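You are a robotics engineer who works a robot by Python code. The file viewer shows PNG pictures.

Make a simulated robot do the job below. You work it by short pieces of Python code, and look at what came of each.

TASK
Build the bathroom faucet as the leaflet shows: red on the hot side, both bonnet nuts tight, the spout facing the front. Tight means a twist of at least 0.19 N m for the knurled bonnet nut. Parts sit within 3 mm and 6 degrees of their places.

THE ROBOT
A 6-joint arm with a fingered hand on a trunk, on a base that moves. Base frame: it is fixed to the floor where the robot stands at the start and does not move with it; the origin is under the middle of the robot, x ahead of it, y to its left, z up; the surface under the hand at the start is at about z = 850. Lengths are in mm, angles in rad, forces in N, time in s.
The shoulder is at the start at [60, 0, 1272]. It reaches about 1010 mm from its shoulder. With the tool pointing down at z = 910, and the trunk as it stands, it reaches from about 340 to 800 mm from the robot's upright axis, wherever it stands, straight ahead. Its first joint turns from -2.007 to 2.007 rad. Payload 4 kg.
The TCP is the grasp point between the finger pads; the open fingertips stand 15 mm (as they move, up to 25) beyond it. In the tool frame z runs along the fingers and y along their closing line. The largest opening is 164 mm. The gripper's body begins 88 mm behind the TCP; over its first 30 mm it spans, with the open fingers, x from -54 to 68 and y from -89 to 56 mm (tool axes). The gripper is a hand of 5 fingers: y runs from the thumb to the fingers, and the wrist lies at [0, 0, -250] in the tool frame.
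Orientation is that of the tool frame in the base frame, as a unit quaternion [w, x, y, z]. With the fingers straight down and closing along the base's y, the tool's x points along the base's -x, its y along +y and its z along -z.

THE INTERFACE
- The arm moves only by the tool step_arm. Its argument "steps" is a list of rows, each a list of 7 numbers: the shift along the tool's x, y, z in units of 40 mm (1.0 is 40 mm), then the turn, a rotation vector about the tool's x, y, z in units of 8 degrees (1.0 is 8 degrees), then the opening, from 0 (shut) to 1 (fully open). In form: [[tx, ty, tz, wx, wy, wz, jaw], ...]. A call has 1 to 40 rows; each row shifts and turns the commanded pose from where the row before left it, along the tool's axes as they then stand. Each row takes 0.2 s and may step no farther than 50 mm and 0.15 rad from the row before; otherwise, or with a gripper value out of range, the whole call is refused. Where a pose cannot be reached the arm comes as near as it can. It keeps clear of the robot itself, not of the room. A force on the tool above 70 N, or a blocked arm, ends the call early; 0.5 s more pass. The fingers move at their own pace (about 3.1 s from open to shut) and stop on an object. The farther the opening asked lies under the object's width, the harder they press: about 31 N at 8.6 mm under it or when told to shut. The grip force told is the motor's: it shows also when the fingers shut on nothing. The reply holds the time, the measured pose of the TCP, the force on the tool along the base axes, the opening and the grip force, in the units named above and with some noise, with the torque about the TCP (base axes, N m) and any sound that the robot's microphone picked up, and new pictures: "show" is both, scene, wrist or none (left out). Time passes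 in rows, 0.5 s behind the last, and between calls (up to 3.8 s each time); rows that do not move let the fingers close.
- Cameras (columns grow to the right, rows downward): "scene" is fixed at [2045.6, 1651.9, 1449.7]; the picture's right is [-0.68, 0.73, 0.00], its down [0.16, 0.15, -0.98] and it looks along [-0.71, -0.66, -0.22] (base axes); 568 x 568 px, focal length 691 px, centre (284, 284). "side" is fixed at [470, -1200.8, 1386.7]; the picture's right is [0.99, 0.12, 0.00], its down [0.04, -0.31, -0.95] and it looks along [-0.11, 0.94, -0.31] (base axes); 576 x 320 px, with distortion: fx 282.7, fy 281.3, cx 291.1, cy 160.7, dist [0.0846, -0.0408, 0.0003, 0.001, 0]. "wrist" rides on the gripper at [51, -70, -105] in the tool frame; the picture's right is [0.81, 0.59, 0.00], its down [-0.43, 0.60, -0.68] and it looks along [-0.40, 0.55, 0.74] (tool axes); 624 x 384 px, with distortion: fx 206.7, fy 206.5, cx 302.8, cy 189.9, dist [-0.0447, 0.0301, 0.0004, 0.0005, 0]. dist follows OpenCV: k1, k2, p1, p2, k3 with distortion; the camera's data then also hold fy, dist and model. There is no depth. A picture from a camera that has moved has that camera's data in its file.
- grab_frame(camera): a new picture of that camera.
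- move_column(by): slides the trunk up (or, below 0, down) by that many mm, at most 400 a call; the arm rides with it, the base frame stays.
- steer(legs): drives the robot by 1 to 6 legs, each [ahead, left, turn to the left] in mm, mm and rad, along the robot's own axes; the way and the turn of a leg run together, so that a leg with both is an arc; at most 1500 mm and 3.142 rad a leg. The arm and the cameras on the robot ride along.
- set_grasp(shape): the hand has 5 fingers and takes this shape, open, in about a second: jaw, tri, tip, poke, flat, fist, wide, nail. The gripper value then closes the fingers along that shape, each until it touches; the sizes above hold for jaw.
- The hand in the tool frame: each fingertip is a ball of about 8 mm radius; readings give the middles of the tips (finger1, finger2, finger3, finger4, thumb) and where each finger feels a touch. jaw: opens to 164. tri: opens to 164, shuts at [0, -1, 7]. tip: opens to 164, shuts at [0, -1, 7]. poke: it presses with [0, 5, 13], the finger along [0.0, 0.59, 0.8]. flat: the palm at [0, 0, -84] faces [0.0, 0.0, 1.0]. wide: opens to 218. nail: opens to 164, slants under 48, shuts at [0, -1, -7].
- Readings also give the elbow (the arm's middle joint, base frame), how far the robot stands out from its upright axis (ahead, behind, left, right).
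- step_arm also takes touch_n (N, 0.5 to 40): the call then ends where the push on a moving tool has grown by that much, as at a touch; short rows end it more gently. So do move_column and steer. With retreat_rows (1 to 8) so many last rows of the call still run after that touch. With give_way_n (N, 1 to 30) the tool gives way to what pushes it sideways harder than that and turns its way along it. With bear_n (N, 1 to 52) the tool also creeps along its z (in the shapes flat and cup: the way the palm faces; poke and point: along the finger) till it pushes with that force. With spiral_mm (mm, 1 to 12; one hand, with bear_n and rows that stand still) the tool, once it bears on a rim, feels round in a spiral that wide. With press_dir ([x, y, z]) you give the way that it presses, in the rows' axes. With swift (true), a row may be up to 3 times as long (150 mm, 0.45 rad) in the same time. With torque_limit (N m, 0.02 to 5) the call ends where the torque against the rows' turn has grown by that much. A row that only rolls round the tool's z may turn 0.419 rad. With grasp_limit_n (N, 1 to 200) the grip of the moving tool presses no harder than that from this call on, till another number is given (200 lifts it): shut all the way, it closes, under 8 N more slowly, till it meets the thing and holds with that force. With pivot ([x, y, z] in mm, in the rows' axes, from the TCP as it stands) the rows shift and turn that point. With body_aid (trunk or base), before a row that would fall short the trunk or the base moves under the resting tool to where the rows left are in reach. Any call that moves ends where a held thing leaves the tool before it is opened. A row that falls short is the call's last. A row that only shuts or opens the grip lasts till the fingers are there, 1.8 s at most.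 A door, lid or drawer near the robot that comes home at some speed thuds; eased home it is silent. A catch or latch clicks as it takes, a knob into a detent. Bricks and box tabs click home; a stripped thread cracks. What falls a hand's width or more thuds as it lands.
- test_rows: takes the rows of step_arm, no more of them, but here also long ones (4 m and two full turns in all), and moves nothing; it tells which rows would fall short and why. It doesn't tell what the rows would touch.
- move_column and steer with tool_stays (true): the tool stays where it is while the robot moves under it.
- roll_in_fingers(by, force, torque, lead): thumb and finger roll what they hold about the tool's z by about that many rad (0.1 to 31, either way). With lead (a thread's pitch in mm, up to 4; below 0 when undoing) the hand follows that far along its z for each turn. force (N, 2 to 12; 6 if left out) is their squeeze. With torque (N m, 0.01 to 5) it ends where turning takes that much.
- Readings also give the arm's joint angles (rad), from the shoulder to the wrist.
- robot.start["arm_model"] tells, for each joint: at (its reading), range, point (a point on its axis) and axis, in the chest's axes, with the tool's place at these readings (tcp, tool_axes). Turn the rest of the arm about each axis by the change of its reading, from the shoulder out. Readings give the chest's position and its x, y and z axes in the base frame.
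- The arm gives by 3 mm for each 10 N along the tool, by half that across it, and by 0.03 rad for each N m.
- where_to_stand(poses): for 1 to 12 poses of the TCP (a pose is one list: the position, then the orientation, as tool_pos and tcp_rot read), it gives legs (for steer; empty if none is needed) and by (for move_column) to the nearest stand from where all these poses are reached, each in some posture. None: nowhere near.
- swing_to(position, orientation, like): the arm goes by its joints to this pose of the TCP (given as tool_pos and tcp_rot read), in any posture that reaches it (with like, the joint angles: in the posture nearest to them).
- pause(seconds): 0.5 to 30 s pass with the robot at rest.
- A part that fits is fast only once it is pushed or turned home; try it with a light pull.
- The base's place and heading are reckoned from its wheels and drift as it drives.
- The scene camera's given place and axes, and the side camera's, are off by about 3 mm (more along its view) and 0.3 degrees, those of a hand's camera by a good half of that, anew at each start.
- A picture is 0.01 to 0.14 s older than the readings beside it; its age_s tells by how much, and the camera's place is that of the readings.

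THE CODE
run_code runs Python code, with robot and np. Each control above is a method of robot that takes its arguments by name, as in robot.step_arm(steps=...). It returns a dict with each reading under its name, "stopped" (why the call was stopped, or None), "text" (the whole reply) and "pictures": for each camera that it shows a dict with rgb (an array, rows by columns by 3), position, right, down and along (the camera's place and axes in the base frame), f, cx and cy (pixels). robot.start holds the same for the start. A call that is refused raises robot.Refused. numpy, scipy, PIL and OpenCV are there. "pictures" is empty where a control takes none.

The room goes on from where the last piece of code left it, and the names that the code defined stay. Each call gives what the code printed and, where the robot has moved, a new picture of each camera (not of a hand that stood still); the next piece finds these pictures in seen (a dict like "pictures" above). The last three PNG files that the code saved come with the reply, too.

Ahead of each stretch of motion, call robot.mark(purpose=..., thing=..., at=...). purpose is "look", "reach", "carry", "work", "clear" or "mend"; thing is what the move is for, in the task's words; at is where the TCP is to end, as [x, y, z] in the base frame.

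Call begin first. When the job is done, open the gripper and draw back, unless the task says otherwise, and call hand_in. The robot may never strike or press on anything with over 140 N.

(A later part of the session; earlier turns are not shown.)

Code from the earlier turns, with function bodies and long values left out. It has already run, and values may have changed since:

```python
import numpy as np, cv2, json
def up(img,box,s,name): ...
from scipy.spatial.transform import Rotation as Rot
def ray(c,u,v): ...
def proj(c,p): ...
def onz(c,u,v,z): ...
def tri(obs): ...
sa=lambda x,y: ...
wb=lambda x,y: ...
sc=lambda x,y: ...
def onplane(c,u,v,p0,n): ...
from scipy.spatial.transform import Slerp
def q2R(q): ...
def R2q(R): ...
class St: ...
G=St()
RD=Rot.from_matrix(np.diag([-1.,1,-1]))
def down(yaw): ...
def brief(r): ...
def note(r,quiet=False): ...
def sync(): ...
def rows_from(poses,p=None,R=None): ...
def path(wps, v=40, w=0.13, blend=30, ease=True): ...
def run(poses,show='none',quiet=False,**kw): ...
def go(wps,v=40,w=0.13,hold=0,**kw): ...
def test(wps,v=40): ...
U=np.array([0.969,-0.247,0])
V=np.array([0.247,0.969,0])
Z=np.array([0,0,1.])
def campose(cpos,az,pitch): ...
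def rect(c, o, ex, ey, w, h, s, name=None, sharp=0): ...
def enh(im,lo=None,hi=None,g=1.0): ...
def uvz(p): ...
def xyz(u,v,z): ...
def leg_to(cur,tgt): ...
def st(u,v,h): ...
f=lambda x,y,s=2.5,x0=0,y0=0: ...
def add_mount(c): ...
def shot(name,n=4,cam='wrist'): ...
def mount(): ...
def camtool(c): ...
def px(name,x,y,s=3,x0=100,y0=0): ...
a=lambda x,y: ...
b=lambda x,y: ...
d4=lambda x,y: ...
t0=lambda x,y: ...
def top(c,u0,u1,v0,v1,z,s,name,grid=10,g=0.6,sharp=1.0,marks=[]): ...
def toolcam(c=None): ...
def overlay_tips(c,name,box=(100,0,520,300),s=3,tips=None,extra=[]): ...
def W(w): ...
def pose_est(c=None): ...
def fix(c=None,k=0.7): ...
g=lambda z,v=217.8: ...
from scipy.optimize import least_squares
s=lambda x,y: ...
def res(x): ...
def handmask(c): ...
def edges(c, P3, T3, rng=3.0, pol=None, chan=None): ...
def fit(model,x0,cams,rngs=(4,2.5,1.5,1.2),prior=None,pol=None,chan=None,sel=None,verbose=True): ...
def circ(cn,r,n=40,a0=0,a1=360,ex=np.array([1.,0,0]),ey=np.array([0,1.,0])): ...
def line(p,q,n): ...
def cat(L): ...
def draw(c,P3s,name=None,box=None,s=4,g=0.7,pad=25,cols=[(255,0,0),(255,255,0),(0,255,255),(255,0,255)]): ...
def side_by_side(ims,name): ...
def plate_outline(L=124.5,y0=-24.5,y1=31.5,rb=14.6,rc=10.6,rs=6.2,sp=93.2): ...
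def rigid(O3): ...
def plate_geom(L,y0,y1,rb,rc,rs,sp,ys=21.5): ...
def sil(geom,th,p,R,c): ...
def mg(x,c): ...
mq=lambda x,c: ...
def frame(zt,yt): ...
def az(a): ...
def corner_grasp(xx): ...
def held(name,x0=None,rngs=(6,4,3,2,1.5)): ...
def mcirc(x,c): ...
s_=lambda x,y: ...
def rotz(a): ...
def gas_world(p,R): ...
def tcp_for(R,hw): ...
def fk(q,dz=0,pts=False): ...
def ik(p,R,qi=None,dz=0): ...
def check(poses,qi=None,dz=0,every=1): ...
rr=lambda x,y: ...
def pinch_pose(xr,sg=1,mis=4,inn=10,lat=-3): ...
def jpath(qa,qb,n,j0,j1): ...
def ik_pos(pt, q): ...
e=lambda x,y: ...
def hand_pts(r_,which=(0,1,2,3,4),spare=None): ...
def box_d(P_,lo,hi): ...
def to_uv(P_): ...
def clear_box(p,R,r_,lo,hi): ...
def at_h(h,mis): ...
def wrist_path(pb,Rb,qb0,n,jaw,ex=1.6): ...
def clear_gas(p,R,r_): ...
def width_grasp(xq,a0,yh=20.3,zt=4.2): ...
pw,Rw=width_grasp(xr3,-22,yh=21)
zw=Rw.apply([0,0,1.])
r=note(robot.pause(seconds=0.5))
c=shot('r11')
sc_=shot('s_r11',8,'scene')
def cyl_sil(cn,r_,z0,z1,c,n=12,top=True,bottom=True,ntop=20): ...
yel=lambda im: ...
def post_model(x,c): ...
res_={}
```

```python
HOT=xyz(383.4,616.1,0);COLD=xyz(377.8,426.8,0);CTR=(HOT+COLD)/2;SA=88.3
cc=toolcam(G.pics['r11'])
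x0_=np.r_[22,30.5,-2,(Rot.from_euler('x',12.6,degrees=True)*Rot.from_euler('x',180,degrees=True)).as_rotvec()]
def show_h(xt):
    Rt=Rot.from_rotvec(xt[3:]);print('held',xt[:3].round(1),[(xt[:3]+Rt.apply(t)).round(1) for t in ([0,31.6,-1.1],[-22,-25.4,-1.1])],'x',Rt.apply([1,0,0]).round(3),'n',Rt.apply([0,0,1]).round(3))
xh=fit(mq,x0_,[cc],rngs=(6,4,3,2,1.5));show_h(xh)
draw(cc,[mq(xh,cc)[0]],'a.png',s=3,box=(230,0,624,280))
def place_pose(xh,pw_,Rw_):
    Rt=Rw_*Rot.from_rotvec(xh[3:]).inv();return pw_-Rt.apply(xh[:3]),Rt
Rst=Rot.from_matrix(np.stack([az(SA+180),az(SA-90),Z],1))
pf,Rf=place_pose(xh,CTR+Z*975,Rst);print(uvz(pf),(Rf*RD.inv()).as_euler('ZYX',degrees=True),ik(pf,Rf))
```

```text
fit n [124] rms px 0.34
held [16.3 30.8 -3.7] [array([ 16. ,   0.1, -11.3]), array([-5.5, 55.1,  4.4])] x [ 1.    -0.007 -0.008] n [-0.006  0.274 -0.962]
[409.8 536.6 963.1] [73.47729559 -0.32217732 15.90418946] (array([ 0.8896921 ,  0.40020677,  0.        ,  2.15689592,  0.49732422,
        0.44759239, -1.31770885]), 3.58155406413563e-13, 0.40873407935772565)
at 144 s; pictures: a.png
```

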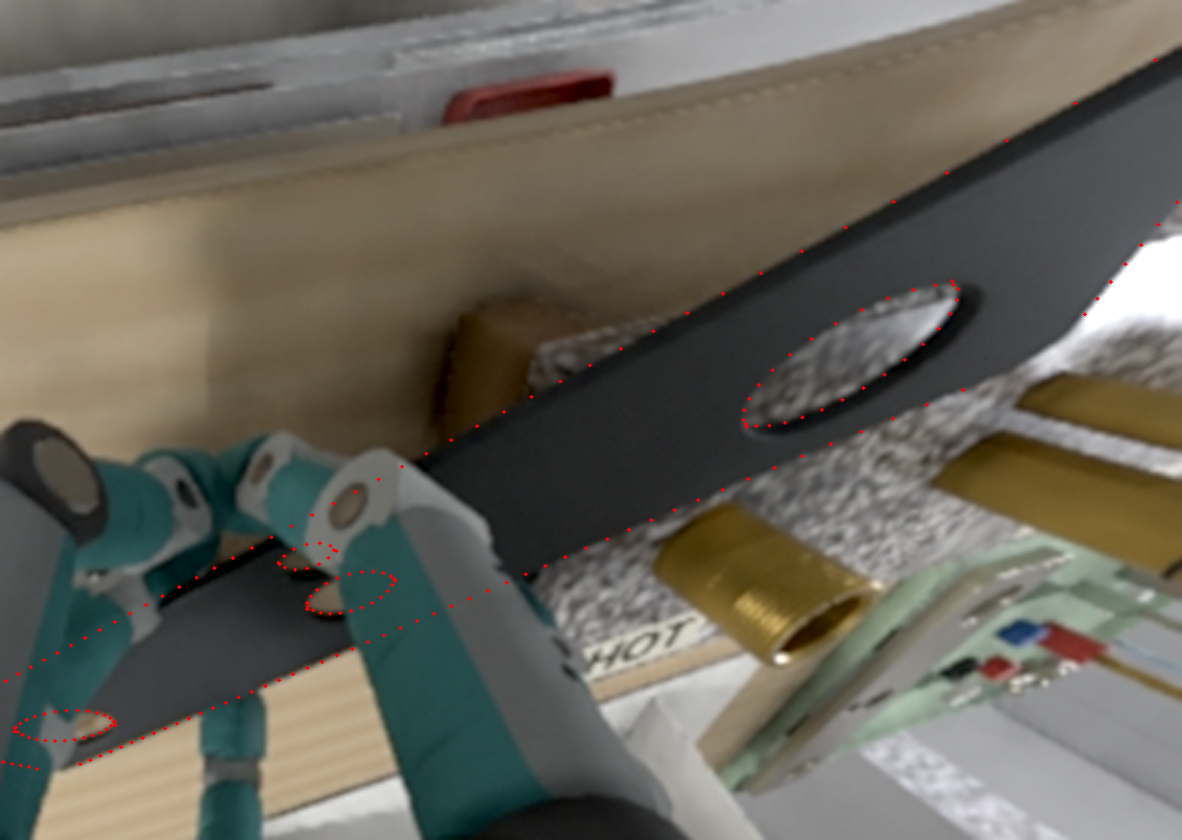

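```python
fix(G.pics['r11'],0.5)
pf,Rf=place_pose(xh,CTR+Z*974,Rst)
robot.mark(purpose='carry',thing='gasket',at=place_pose(xh,CTR+Z*930,Rst)[0].tolist())
sl=Slerp([0,1],Rot.concatenate([G.R,Rf]))
wps=[(G.p+Z*25+V*2,G.R,0,10),(xyz(418,715,965),sl(0.3),0,16),(xyz(414,640,990),sl(0.75),0,18),(pf+Z*18,Rf,0,18),(pf,Rf,0,9)]
ps=path(wps,w=0.07);Rh=Rot.from_rotvec(xh[3:])
for p_,R_,_ in ps[::2]: print([uvz(p_+R_.apply(xh[:3]+Rh.apply(t))) for t in([125,0,0],[0,0,0],[-125,0,0])])
t_=robot.test_rows(steps=rows_from(ps))['text'];print(t_[:30])
r=run(ps);print(r['fingertips'])
c=shot('p1',2)
```

```text
[array([463.1, 616.8, 937.5]), array([401.3, 720.1, 904. ]), array([339.6, 823.5, 870.4])]
[array([463.1, 618.3, 957.1]), array([401.3, 721.7, 923.5]), array([339.6, 825. , 890. ])]
[array([452. , 597.6, 977.9]), array([398.4, 706.8, 949.5]), array([344.7, 816.1, 921.1])]
[array([440.1, 577.2, 998.9]), array([395.4, 691.7, 975.8]), array([350.8, 806.1, 952.7])]
[array([ 423.4,  541.3, 1003.5]), array([391.5, 661.1, 987.3]), array([359.6, 780.9, 971.2])]
[array([ 405.9,  506.8, 1007.9]), array([387.7, 630.1, 998.5]), array([369.5, 753.4, 989. ])]
[array([ 395.1,  472.6, 1005. ]), array([385.2, 597.1, 999.3]), array([375.3, 721.5, 993.6])]
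[array([386.9, 438.2, 999.1]), array([383.1, 563.1, 996. ]), array([379.3, 688. , 992.9])]
[array([378.8, 404.2, 993.3]), array([381. , 529.2, 992.7]), array([383.3, 654.2, 992.2])]
[array([376.9, 396.5, 978.4]), array([380.6, 521.4, 978.4]), array([384.3, 646.4, 978.4])]
every row is in reach
fingerti
{'t': 149.7, 'stopped': None, 'tool_pos': [990.5, 262.2, 970.6], 'wrist_force': [-1.2, -3.4, 17.4], 'wrist_torque': [-0.24, 0.45, 0.04], 'grip_width': 4.5, 'finger_force': 0.0}
   yaw/tilt [73.8 -0.1 16.8] joints [0.897, 0.389, 0.0, 2.157, 0.529, 0.463, -1.353]
    touch : [None, [21.1, 20.9, 14.8], None, None, None]
    joints allow a turn about the tool's z of : [4.363, -1.571]
[[9.2, 0.8, 11.5], [17.9, 24.7, 5.8], [-15.0, 20.6, 7.0], [-9.2, 1.5, 11.2], [0.3, -7.3, 8.1]]
at 150 s; pictures: scene, wrist, side
```

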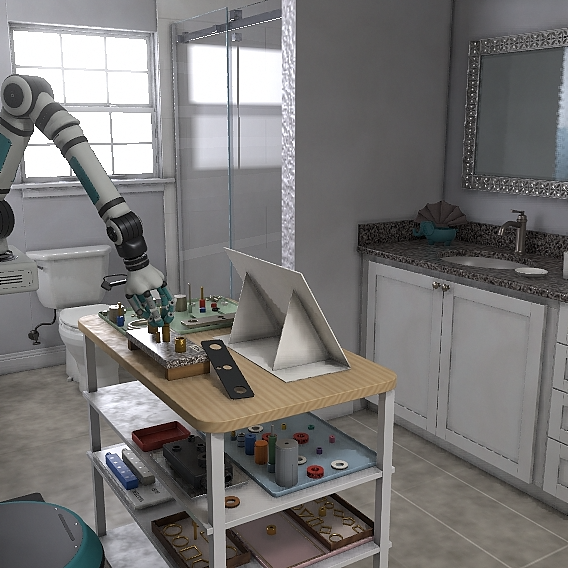

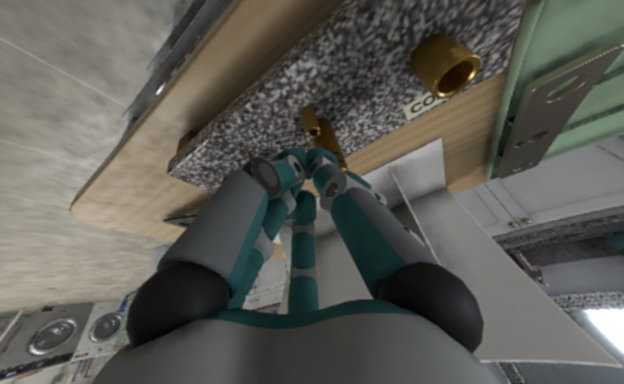

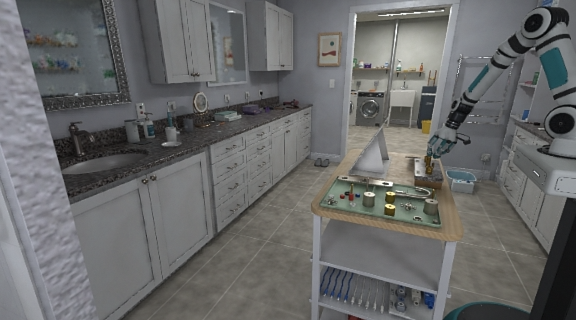

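```python
robot.mark(purpose='mend',thing='gasket',at=xyz(360,680,1040).tolist())
r=go([(G.p+Z*35,G.R,W(10),18),(xyz(372,690,1040),down(75),W(128),32)],grasp_limit_n=200,hold=3);print(r['fingertips'])
c=shot('m1');up(enh(c['rgbf'],g=0.7),(100,0,520,300),3,'a.png')
sc_=shot('s_m1',8,'scene');up(sc_['rgb'],(140,310,290,410),8,'b.png')
```

```text
{'t': 152.6, 'stopped': None, 'tool_pos': [990.9, 421.1, 1040.5], 'wrist_force': [-0.1, -0.1, -0.4], 'wrist_torque': [-0.04, 0.01, 0.02], 'grip_width': 93.9, 'finger_force': 0.0}
   yaw/tilt [75.3  0.   0.2] joints [0.906, 0.67, 0.0, 1.431, 0.003, 1.038, -0.929]
    mean force : [0.14, 0.23, 0.24]
    joints allow a turn about the tool's z of : [3.84, -2.094]
[[52.0, -17.5, 7.3], [32.1, 43.4, 7.2], [-31.9, 43.4, 6.9], [-52.4, -16.6, 6.7], [0.5, -54.7, 7.4]]
at 153 s; pictures: scene, wrist, side, a.png, b.png
```

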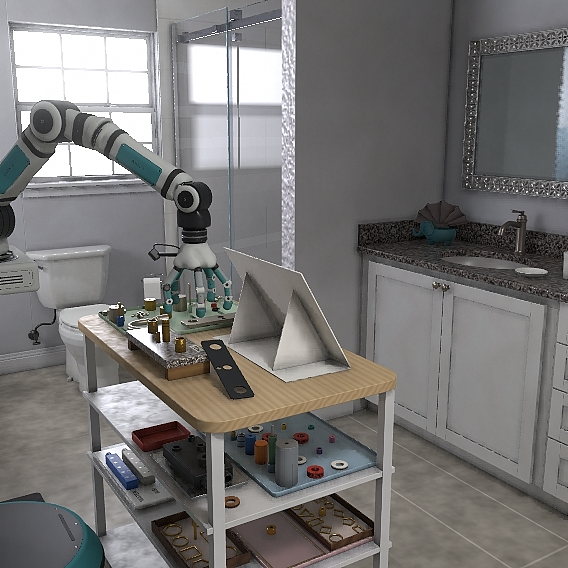

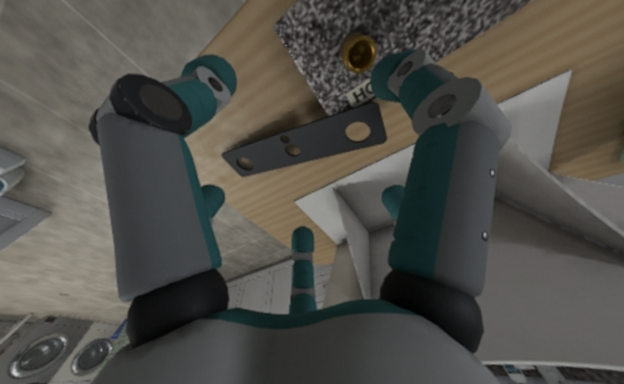

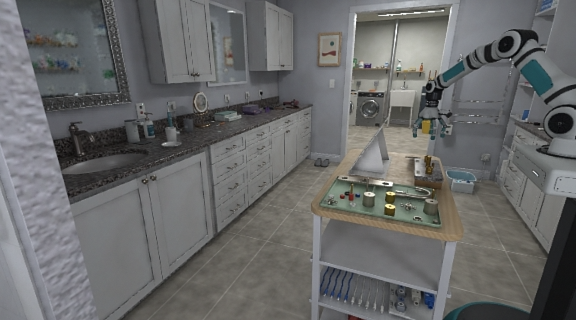

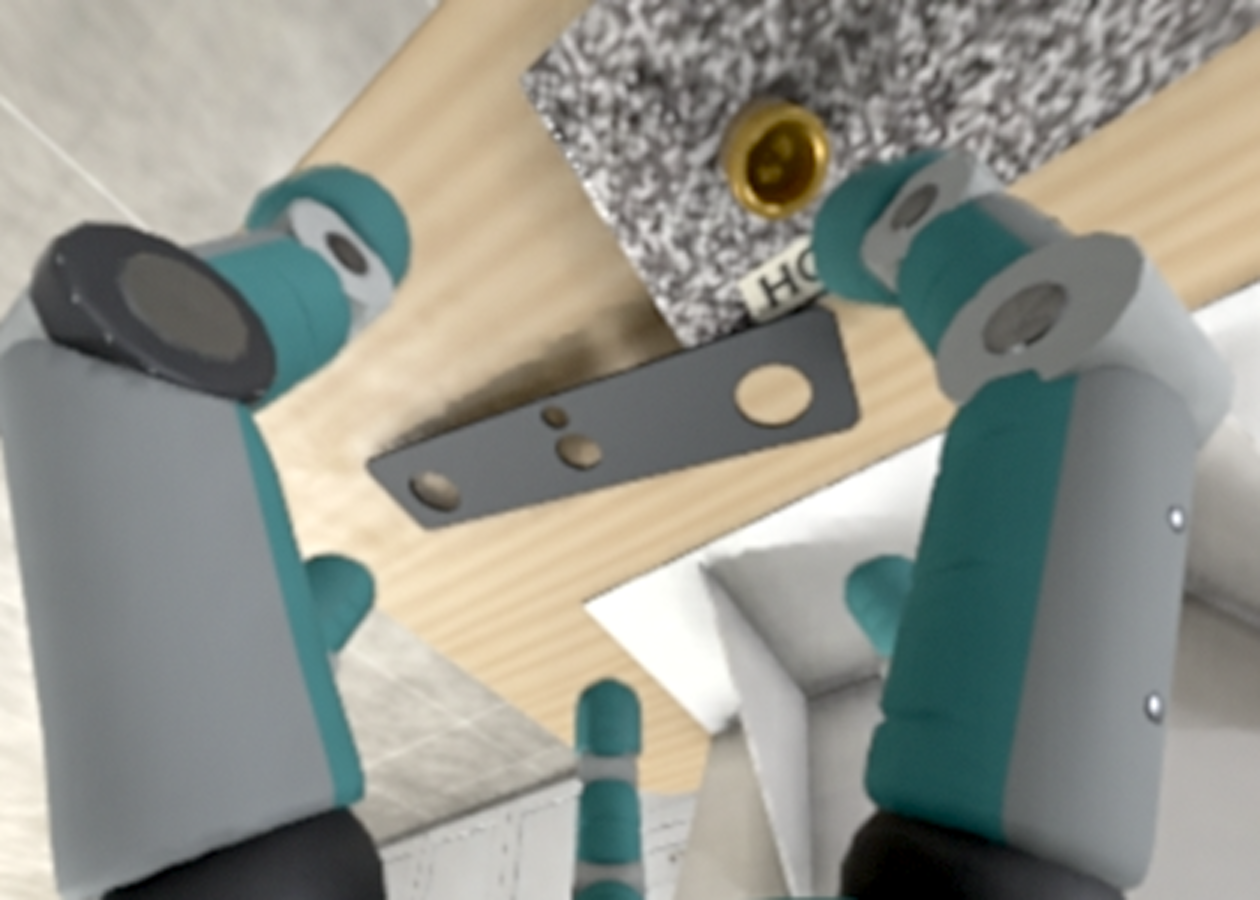

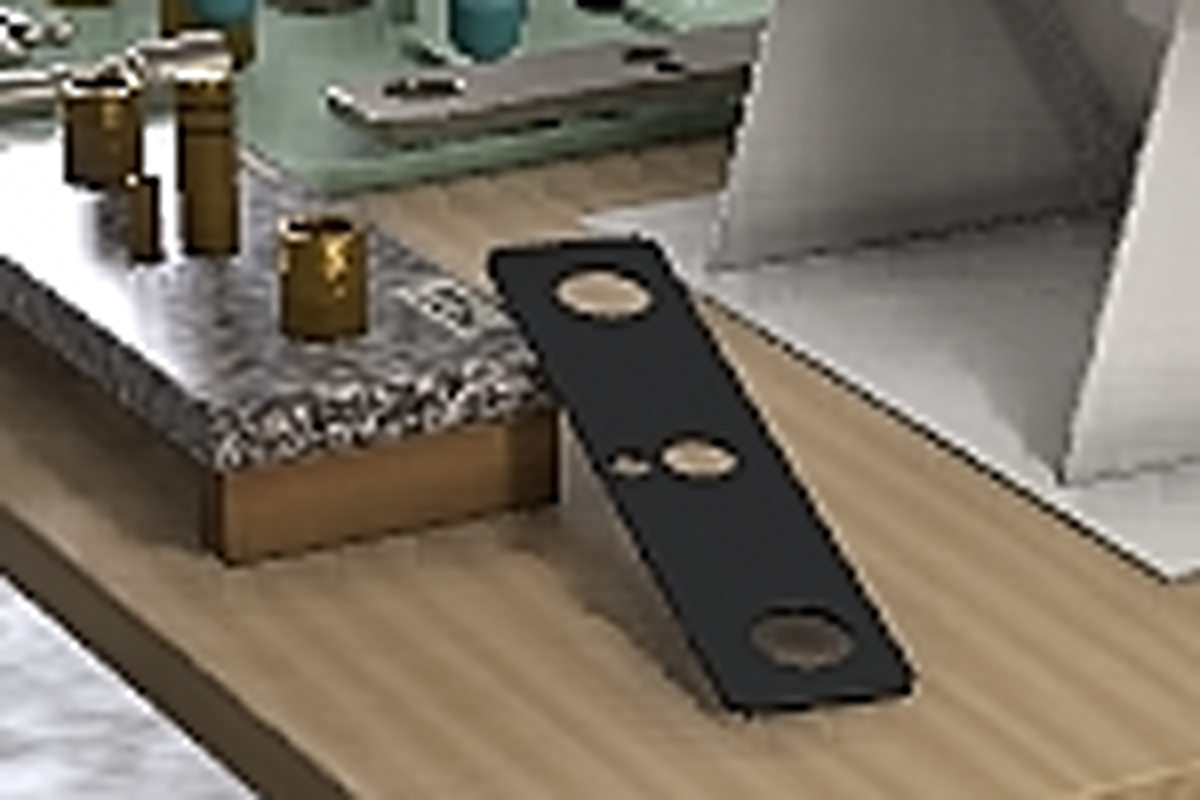

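```python
c=G.pics['m1'];rr=lambda x,y:px('m1',x,y)
io=[rr(773,394),rr(436,491),rr(578,451),rr(555,415),rr(832,310),rr(858,425),rr(368,463),rr(428,528)]
gm2=np.array([[94.5,0,-1],[-94.5,0,-1],[0,0,-1],[0,21.5,-1],[124,30.5,0],[124,-24.3,0],[-124,30.5,0],[-124,-24.3,0]])
Rini=Rot.from_matrix(np.stack([az(255),az(345),Z],1))*Rot.from_euler('y',-17,degrees=True)
o=least_squares(lambda x:(proj(c,x[:3]+Rot.from_rotvec(x[3:]).apply(gm2))-np.array([k[1:] for k in io])).ravel(),np.r_[xyz(310,715,890),Rini.as_rotvec()])
xm=fit(mq,o.x,[c],rngs=(3,2,1.5));R_=Rot.from_rotvec(xm[3:]);nn=R_.apply([0,0,1]);print([uvz(xm[:3]+R_.apply(t)) for t in ([125,0,0],[0,3,0],[-125,0,0],[-125,31.6,0],[-125,-25.4,0])],nn@U,nn@V)
def end_grasp(xq,zt=4.8):
    R_=Rot.from_rotvec(xq[3:]);Rt=frame(R_.apply([0,0,-1.]),R_.apply([1.,0,0]))
    return xq[:3]+R_.apply([94.5+6.5+17.7,0,0])-Rt.apply([0,0,zt]),Rt
pe,Re=end_grasp(xm);print(uvz(pe),ik(pe,Re))
for t in ([112,-36,-10],[100,-33,-2],[88,-29,5]): print(uvz(pe+Re.apply(t)),uvz(pe+Re.apply([-t[0],t[1],t[2]])))
print(clear_box(pe,Re,22,[322,372,880],[443,671,903]))
top(c,230,430,560,860,903,3.5,'b.png')
```

```text
fit n [217] rms px 0.41
[array([299.9, 624.3, 922.3]), array([323.2, 742.6, 889.4]), array([340.6, 861.9, 856.1]), array([371.8, 857.3, 858.7]), array([315.6, 865.6, 854. ])] -0.03927350879126704 0.2746975211863482
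[300.7 631.6 925.3] (array([ 0.81971159,  1.01897558,  0.        ,  1.14887327,  0.1616255 ,
        1.21413139, -2.33692605]), 1.9439786118296518e-13, 0.1995886096735393)
[416.6 652.2 934.5] [195.8 684.9 916.1]
[404.6 648.9 926.7] [207.4 678.1 910.2]
[392.4 644.9 920. ] [218.9 670.6 905.6]
7.6
at 153 s; pictures: b.png
```

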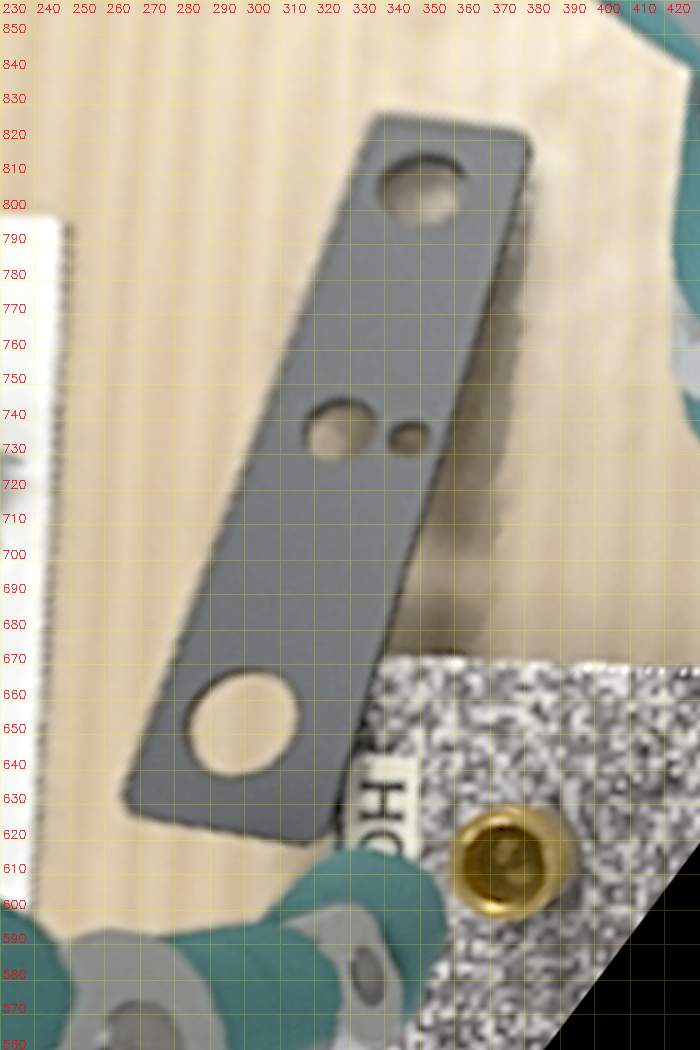

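```python
fix(G.pics['m1'],0.5)
r=note(robot.set_grasp(shape='tri'),True);G.j=1.0
ze=Re.apply([0,0,1.])
robot.mark(purpose='mend',thing='gasket',at=pe.tolist())
ps=path([(pe-ze*75,Re,W(29)),(pe-ze*18,Re,W(29),14)],v=25,w=0.115)
ps=[(p_,R_,W(29)) for p_,R_,_ in ps];print(len(ps))
r=run(ps+ps[-1:]);print(r['fingertips'])
c=shot('m2');print(uvz(G.p),uvz(r['tool_pos']),uvz(camtool(c)[0]))
xm2=fit(mq,xm,[c],rngs=(6,4,3,2,1.5));R_=Rot.from_rotvec(xm2[3:]);nn=R_.apply([0,0,1]);print([uvz(xm2[:3]+R_.apply(t)) for t in ([125,0,0],[0,3,0],[-125,0,0])],nn@U,nn@V)
draw(c,[mq(xm2,c)[0]],'a.png',box=(160,0,420,240),s=4)
```

```text
18
{'t': 158.0, 'stopped': None, 'tool_pos': [910.4, 387.2, 941.3], 'wrist_force': [0.0, 0.3, 0.2], 'wrist_torque': [-0.02, 0.01, -0.02], 'grip_width': 29.5, 'finger_force': 0.0}
   yaw/tilt [157.3   5.1  15.2] joints [0.824, 1.007, 0.0, 1.124, 0.155, 1.253, -2.332]
    joints allow a turn about the tool's z of : [5.236, -0.524]
[[110.5, -34.9, -6.7], [12.5, 18.0, 7.2], [-13.6, 18.5, 6.5], [-110.8, -36.2, -8.9], [0.0, -23.0, 5.5]]
[300.  636.5 942.6] [299.6 635.9 941.3] [300.1 635.3 941.9]
fit n [71] rms px 0.36
[array([300.2, 623. , 919.7]), array([322.1, 741.5, 886.3]), array([338. , 860.9, 852.7])] 0.01422836332105442 0.2686614135517514
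at 158 s; pictures: scene, wrist, side, a.png
```

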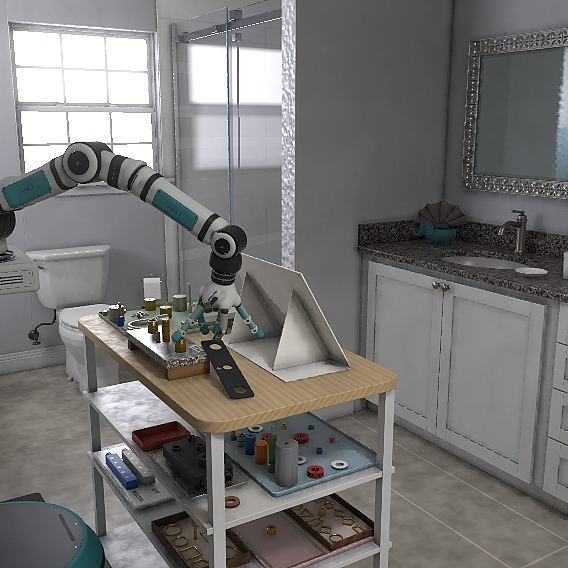

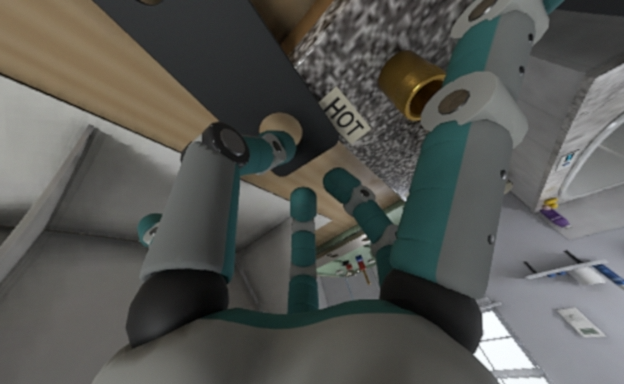

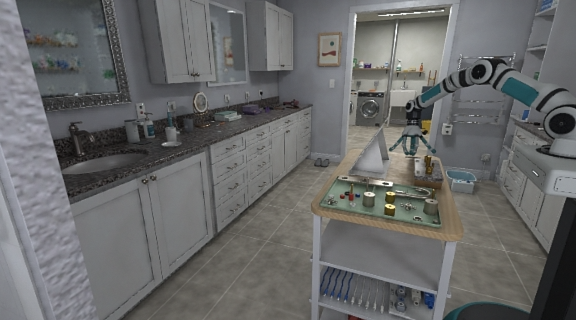

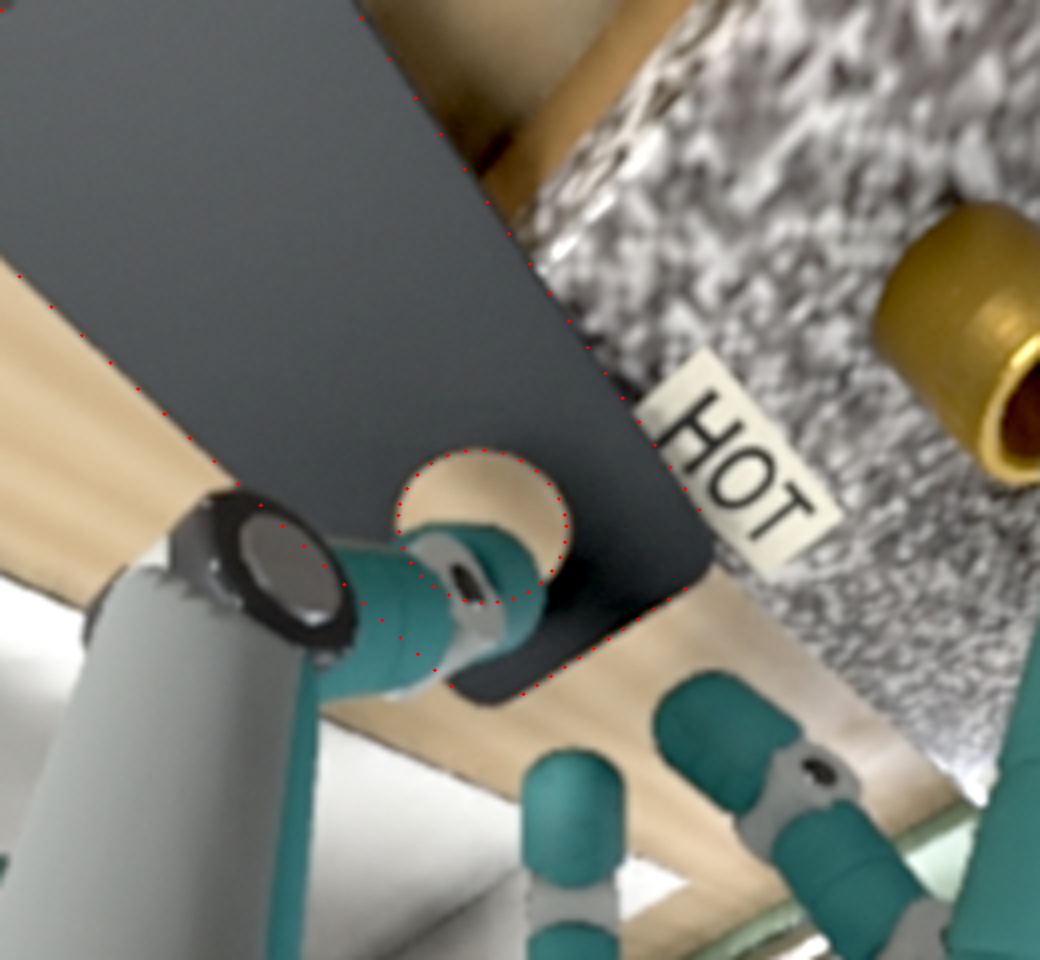

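```python
G.p=camtool(c)[0]
pe,Re=end_grasp(xm2,zt=4.3);ze=Re.apply([0,0,1.])
r=run([(pe-ze*12,Re,W(29)),(pe-ze*6,Re,W(29)),(pe,Re,W(29))],touch_n=4)
if not r['stopped']:
    r=run([(pe,Re,0)]*2,grasp_limit_n=20);print(r['fingertips'])
    R2=Rot.from_rotvec(xm2[3:]);xh0=np.r_[Re.inv().apply(xm2[:3]-pe),(Re.inv()*R2).as_rotvec()];show_h(xh0)
    c=shot('m3',1);cc=toolcam(c);xh=fit(mq,xh0,[cc],rngs=(6,4,3,2,1.5));show_h(xh)
    draw(cc,[mq(xh,cc)[0]],'a.png',box=(160,0,420,240),s=4)
```

```text
{'t': 159.5, 'stopped': None, 'tool_pos': [910.4, 383.0, 923.0], 'wrist_force': [0.0, -0.2, 0.6], 'wrist_torque': [0.0, 0.0, 0.01], 'grip_width': 29.5, 'finger_force': 0.0}
   yaw/tilt [157.3   1.8  15.8] joints [0.834, 0.998, 0.0, 1.199, 0.202, 1.157, -2.388]
    joints allow a turn about the tool's z of : [5.411, -0.524]
{'t': 160.8, 'stopped': None, 'tool_pos': [910.4, 383.1, 923.0], 'wrist_force': [0.7, 0.7, 0.0], 'wrist_torque': [0.02, 0.02, 0.0], 'grip_width': 14.8, 'finger_force': 20.1}
   yaw/tilt [157.3   1.8  15.8] joints [0.834, 0.998, 0.0, 1.199, 0.202, 1.157, -2.388]
    mean force : [0.01, -0.04, 0.06]
    touch : [None, [5.8, 6.3, 6.0], [-5.9, 6.8, 5.8], None, [0.9, -9.7, 6.5]]
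    joints allow a turn about the tool's z of : [5.411, -0.524]
[[106.4, -33.7, -4.3], [7.3, 11.7, 6.1], [-7.7, 12.0, 5.8], [-102.2, -34.1, -3.5], [0.5, -15.0, 6.4]]
held [  -0.  -118.7    4.3] [array([  31.6, -118.7,    5.4]), array([ -25.4, -140.7,    5.4])] x [-0.  1. -0.] n [ 0. -0. -1.]
fit n [59] rms px 0.34
held [  -0.4 -119.     3.9] [array([  31.2, -119.1,    5.6]), array([ -25.9, -140.8,    4.9])] x [ 0.005  1.    -0.016] n [ 0.019 -0.016 -1.   ]
at 161 s; pictures: scene, wrist, side, a.png
```

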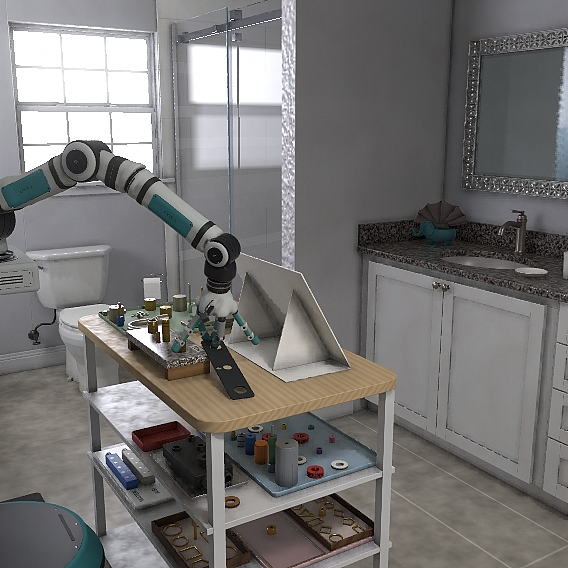

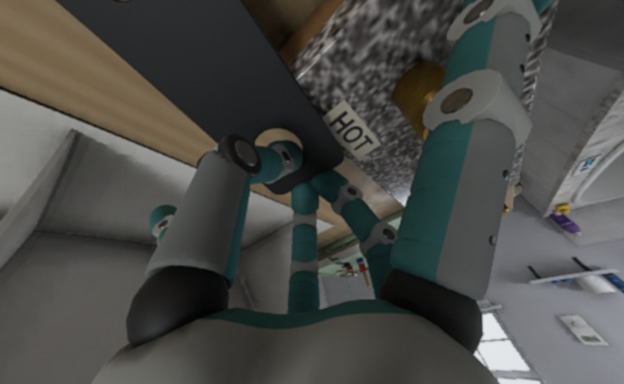

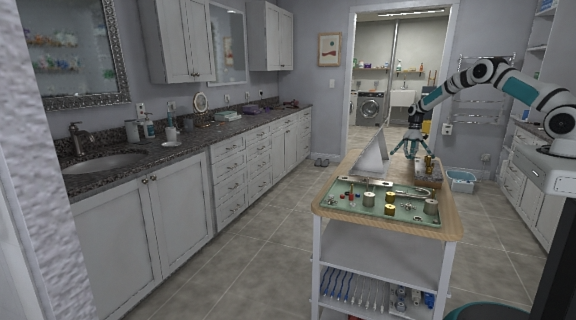

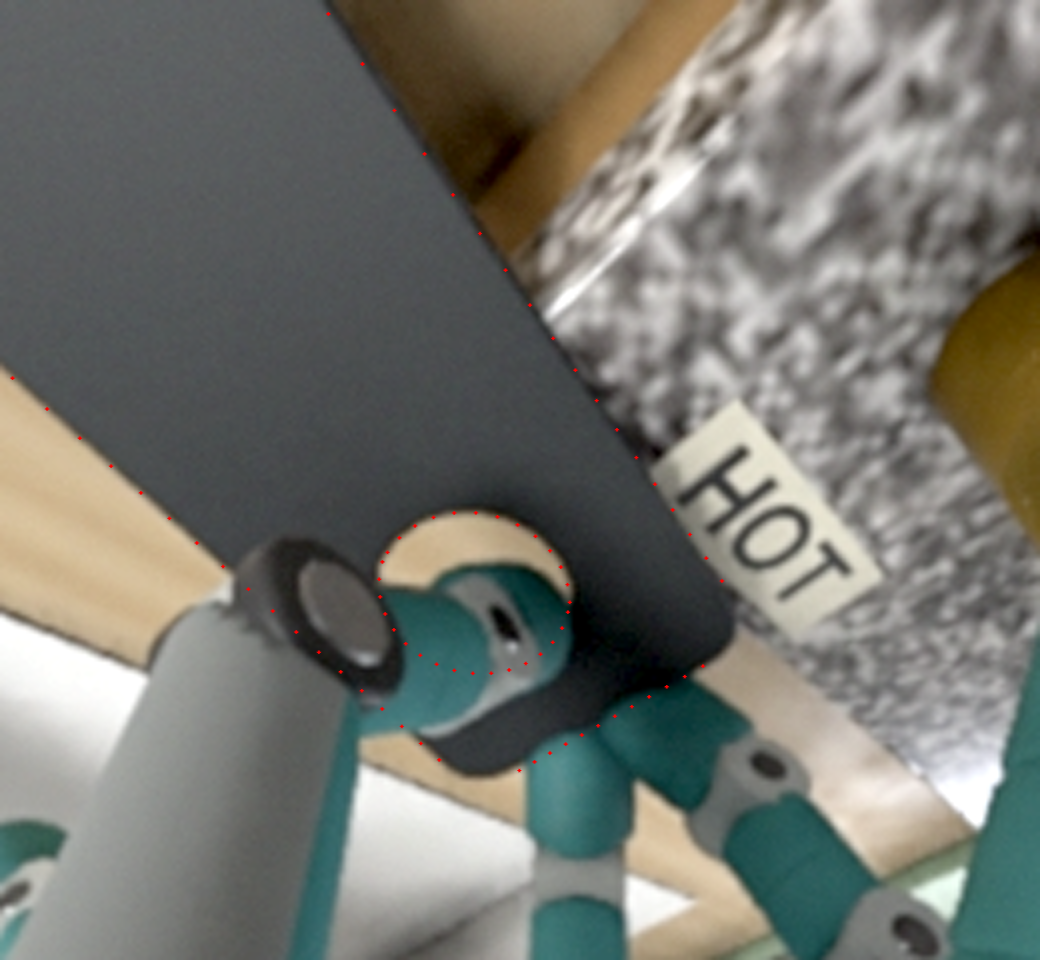

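```python
pl,Rl=place_pose(xh,CTR+Z*985,Rst)
robot.mark(purpose='carry',thing='gasket',at=(pl-Z*42).tolist())
sl=Slerp([0,1],Rot.concatenate([G.R,Rl]))
r=go([(pe+Z*20,sl(0.4),0,8),(pe+Z*62-V*10,sl(1.0),0,14)],w=0.05);print(r['fingertips'])
c=shot('m4',2);cc=toolcam(c);xh=fit(mq,xh,[cc],rngs=(10,6,4,3,2,1.5));show_h(xh)
draw(cc,[mq(xh,cc)[0]],'a.png',box=(100,0,420,240),s=3.5)
sc_=shot('s_m4',4,'scene');up(sc_['rgb'],(140,280,290,400),8,'b.png')
```

```text
{'t': 162.9, 'stopped': None, 'tool_pos': [909.1, 372.7, 984.4], 'wrist_force': [0.1, -0.2, -0.8], 'wrist_torque': [-0.08, 0.04, 0.0], 'grip_width': 15.2, 'finger_force': 20.7}
   yaw/tilt [163.9   1.1  -0.5] joints [0.74, 0.737, 0.0, 1.473, -0.024, 0.939, -2.295]
    touch : [None, [6.6, 5.2, 6.2], [-6.3, 5.0, 6.4], None, [0.7, -12.3, 6.1]]
    joints allow a turn about the tool's z of : [5.236, -0.698]
[[89.1, -29.3, 4.7], [8.3, 9.3, 5.5], [-6.9, 9.9, 4.8], [-89.0, -28.8, 4.9], [-0.1, -16.1, 6.8]]
fit n [58] rms px 0.35
held [  -0.7 -120.    17.6] [array([  30.9, -120.1,   18.5]), array([ -26.2, -141.5,   21.7])] x [ 0.007  0.992 -0.128] n [-0.007 -0.128 -0.992]
at 163 s; pictures: scene, wrist, side, a.png, b.png
```

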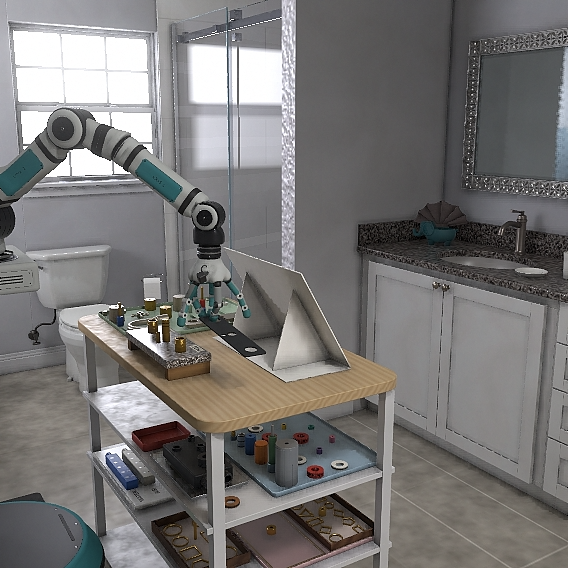

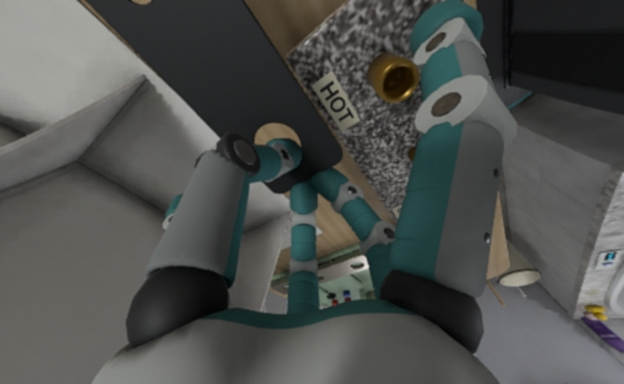

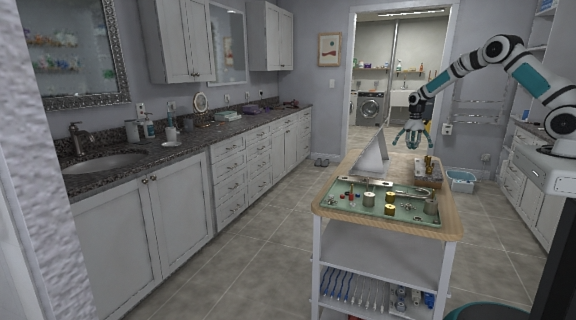

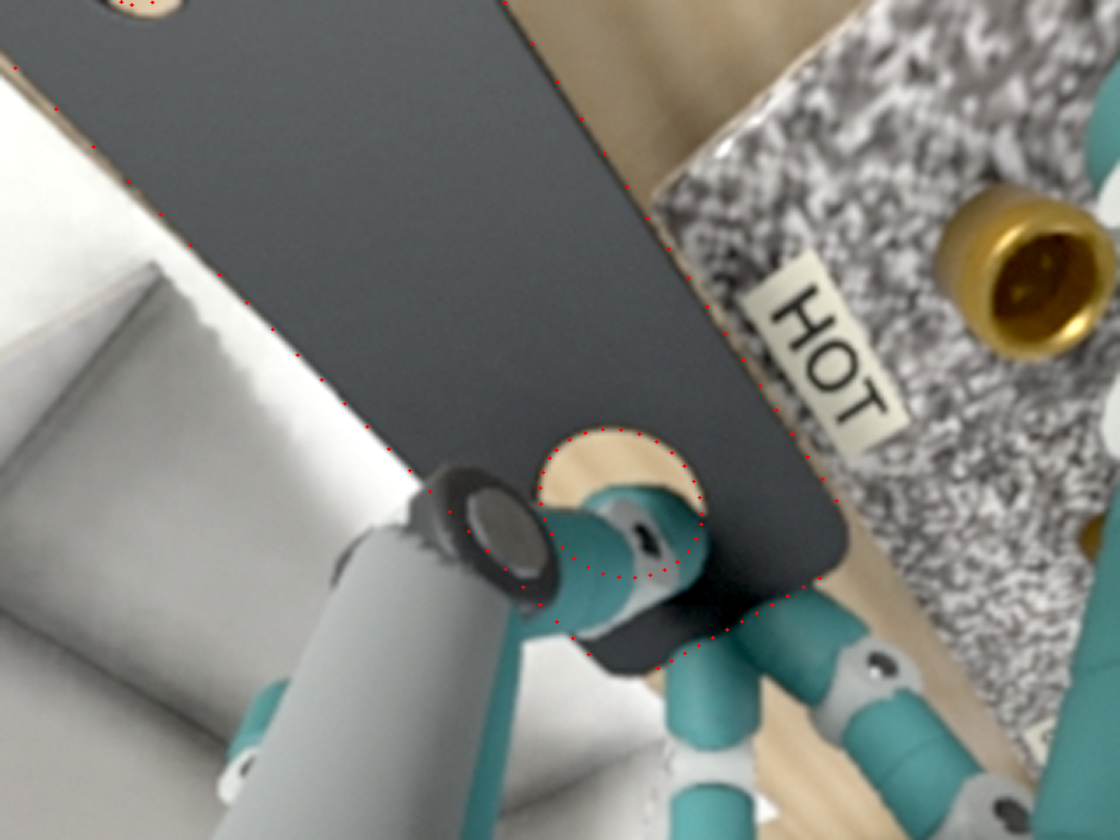

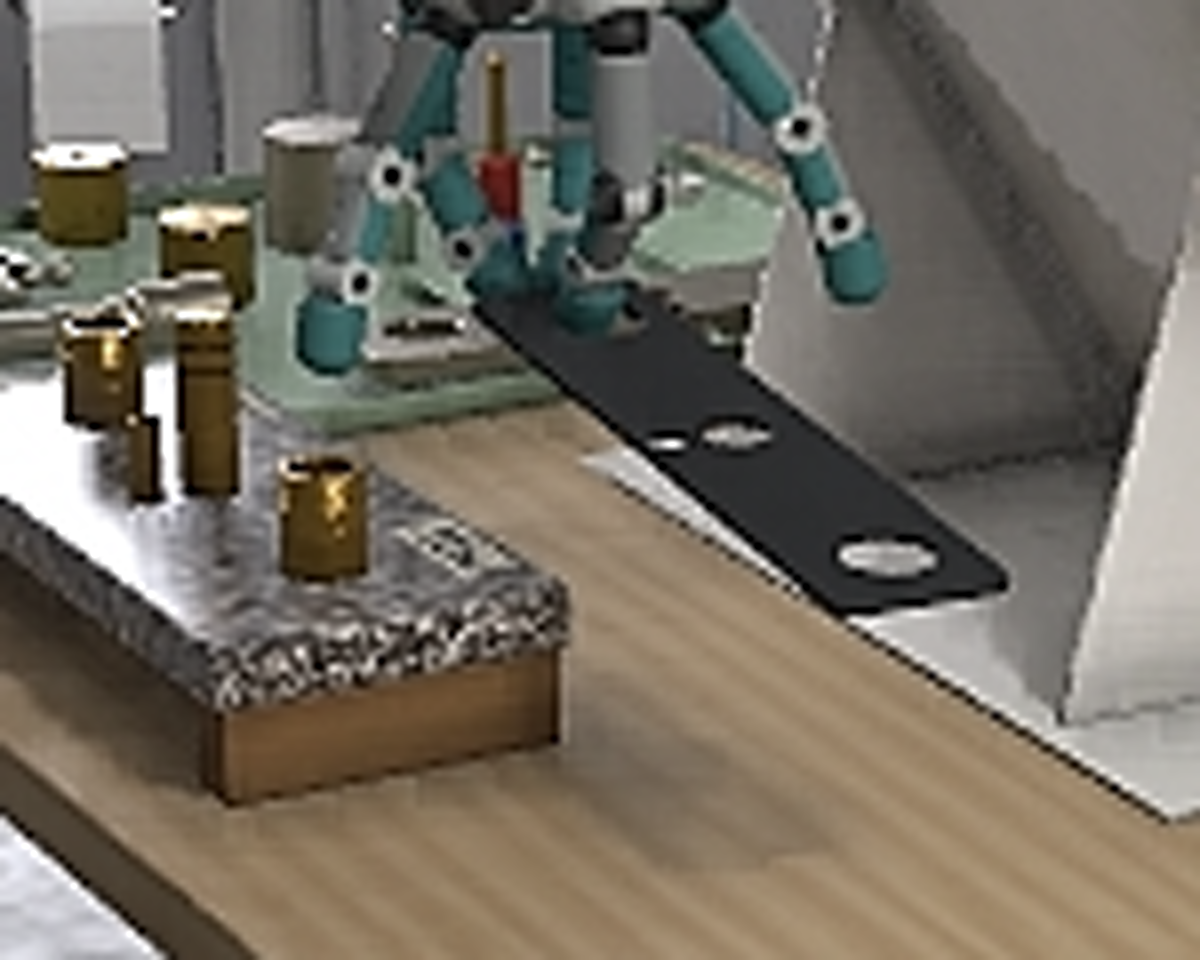

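```python
fix(G.pics['m4'],0.5)
Rsl=Rst*Rot.from_euler('y',-5,degrees=True)
print(uvz(CTR+Rsl.apply([94.5,0,0])))
pl,Rl=place_pose(xh,CTR+Z*974,Rsl);print(uvz(pl),ik(pl,Rl))
mid=(G.p+pl)/2-U*15;mid[2]=1003
r=go([(G.p-V*20+Z*12,G.R,0,14),(mid,Rl,0,22),(pl+Z*14-U*5,Rl,0,20),(pl,Rl,0,8)],w=0.05,hold=1);print(r['fingertips'])
c=shot('m5',4);cc=toolcam(c);xh=fit(mq,xh,[cc],rngs=(6,4,3,2,1.5));show_h(xh)
print(uvz(G.p),uvz(r['tool_pos']),uvz(camtool(c)[0]))
xw=fit(mq,np.r_[G.p+G.R.apply(xh[:3]),(G.R*Rot.from_rotvec(xh[3:])).as_rotvec()],[c],rngs=(3,2,1.5));R_=Rot.from_rotvec(xw[3:]);print([uvz(xw[:3]+R_.apply([t,0,0])) for t in(94.5,0,-94.5)])
draw(c,[mq(xw,c)[0],post_model(res_['cold'],c)[0],post_model(np.r_[380.6,521.4,9.2,903,961.5],c)[0]],'a.png',box=(80,0,420,240),s=3.5)
sc_=shot('s_m5',6,'scene');up(sc_['rgb'],(110,280,220,370),11,'b.png')
```

```text
[377.8 427.3   8.2]
[376.8 400.9 986.7] (array([ 0.47544024,  0.28674245,  0.        ,  2.21090684, -0.05992593,
        0.62016617, -1.99030842]), 1.382651076918152e-13, 0.35472315625704853)
{'t': 167.2, 'stopped': None, 'tool_pos': [926.9, 141.6, 985.9], 'wrist_force': [0.5, -0.2, -0.6], 'wrist_torque': [-0.09, 0.03, 0.01], 'grip_width': 15.2, 'finger_force': 20.0}
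   yaw/tilt [163.9  -0.3  -2.2] joints [0.483, 0.295, 0.0, 2.204, -0.052, 0.621, -2.009]
    touch : [None, [8.7, 4.3, 7.0], [-8.1, 5.3, 6.2], None, [-0.4, -11.5, 5.7]]
    joints allow a turn about the tool's z of : [4.887, -0.873]
[[89.1, -29.3, 4.7], [8.3, 9.3, 5.5], [-8.6, 9.8, 5.9], [-89.0, -28.8, 4.9], [-0.2, -16.3, 6.1]]
fit n [51] rms px 0.32
held [   0.4 -120.5   15.1] [array([  32. , -120.3,   15.5]), array([ -24.8, -142.4,   19. ])] x [-0.005  0.994 -0.106] n [-0.02  -0.106 -0.994]
[376.8 400.9 986.7] [376.3 402.  985.9] [375.1 402.4 984.8]
fit n [53] rms px 0.35
[array([376.1, 429.2, 980.9]), array([382.2, 523.5, 978. ]), array([388.2, 617.7, 975.2])]
at 167 s; pictures: scene, wrist, side, a.png, b.png
```

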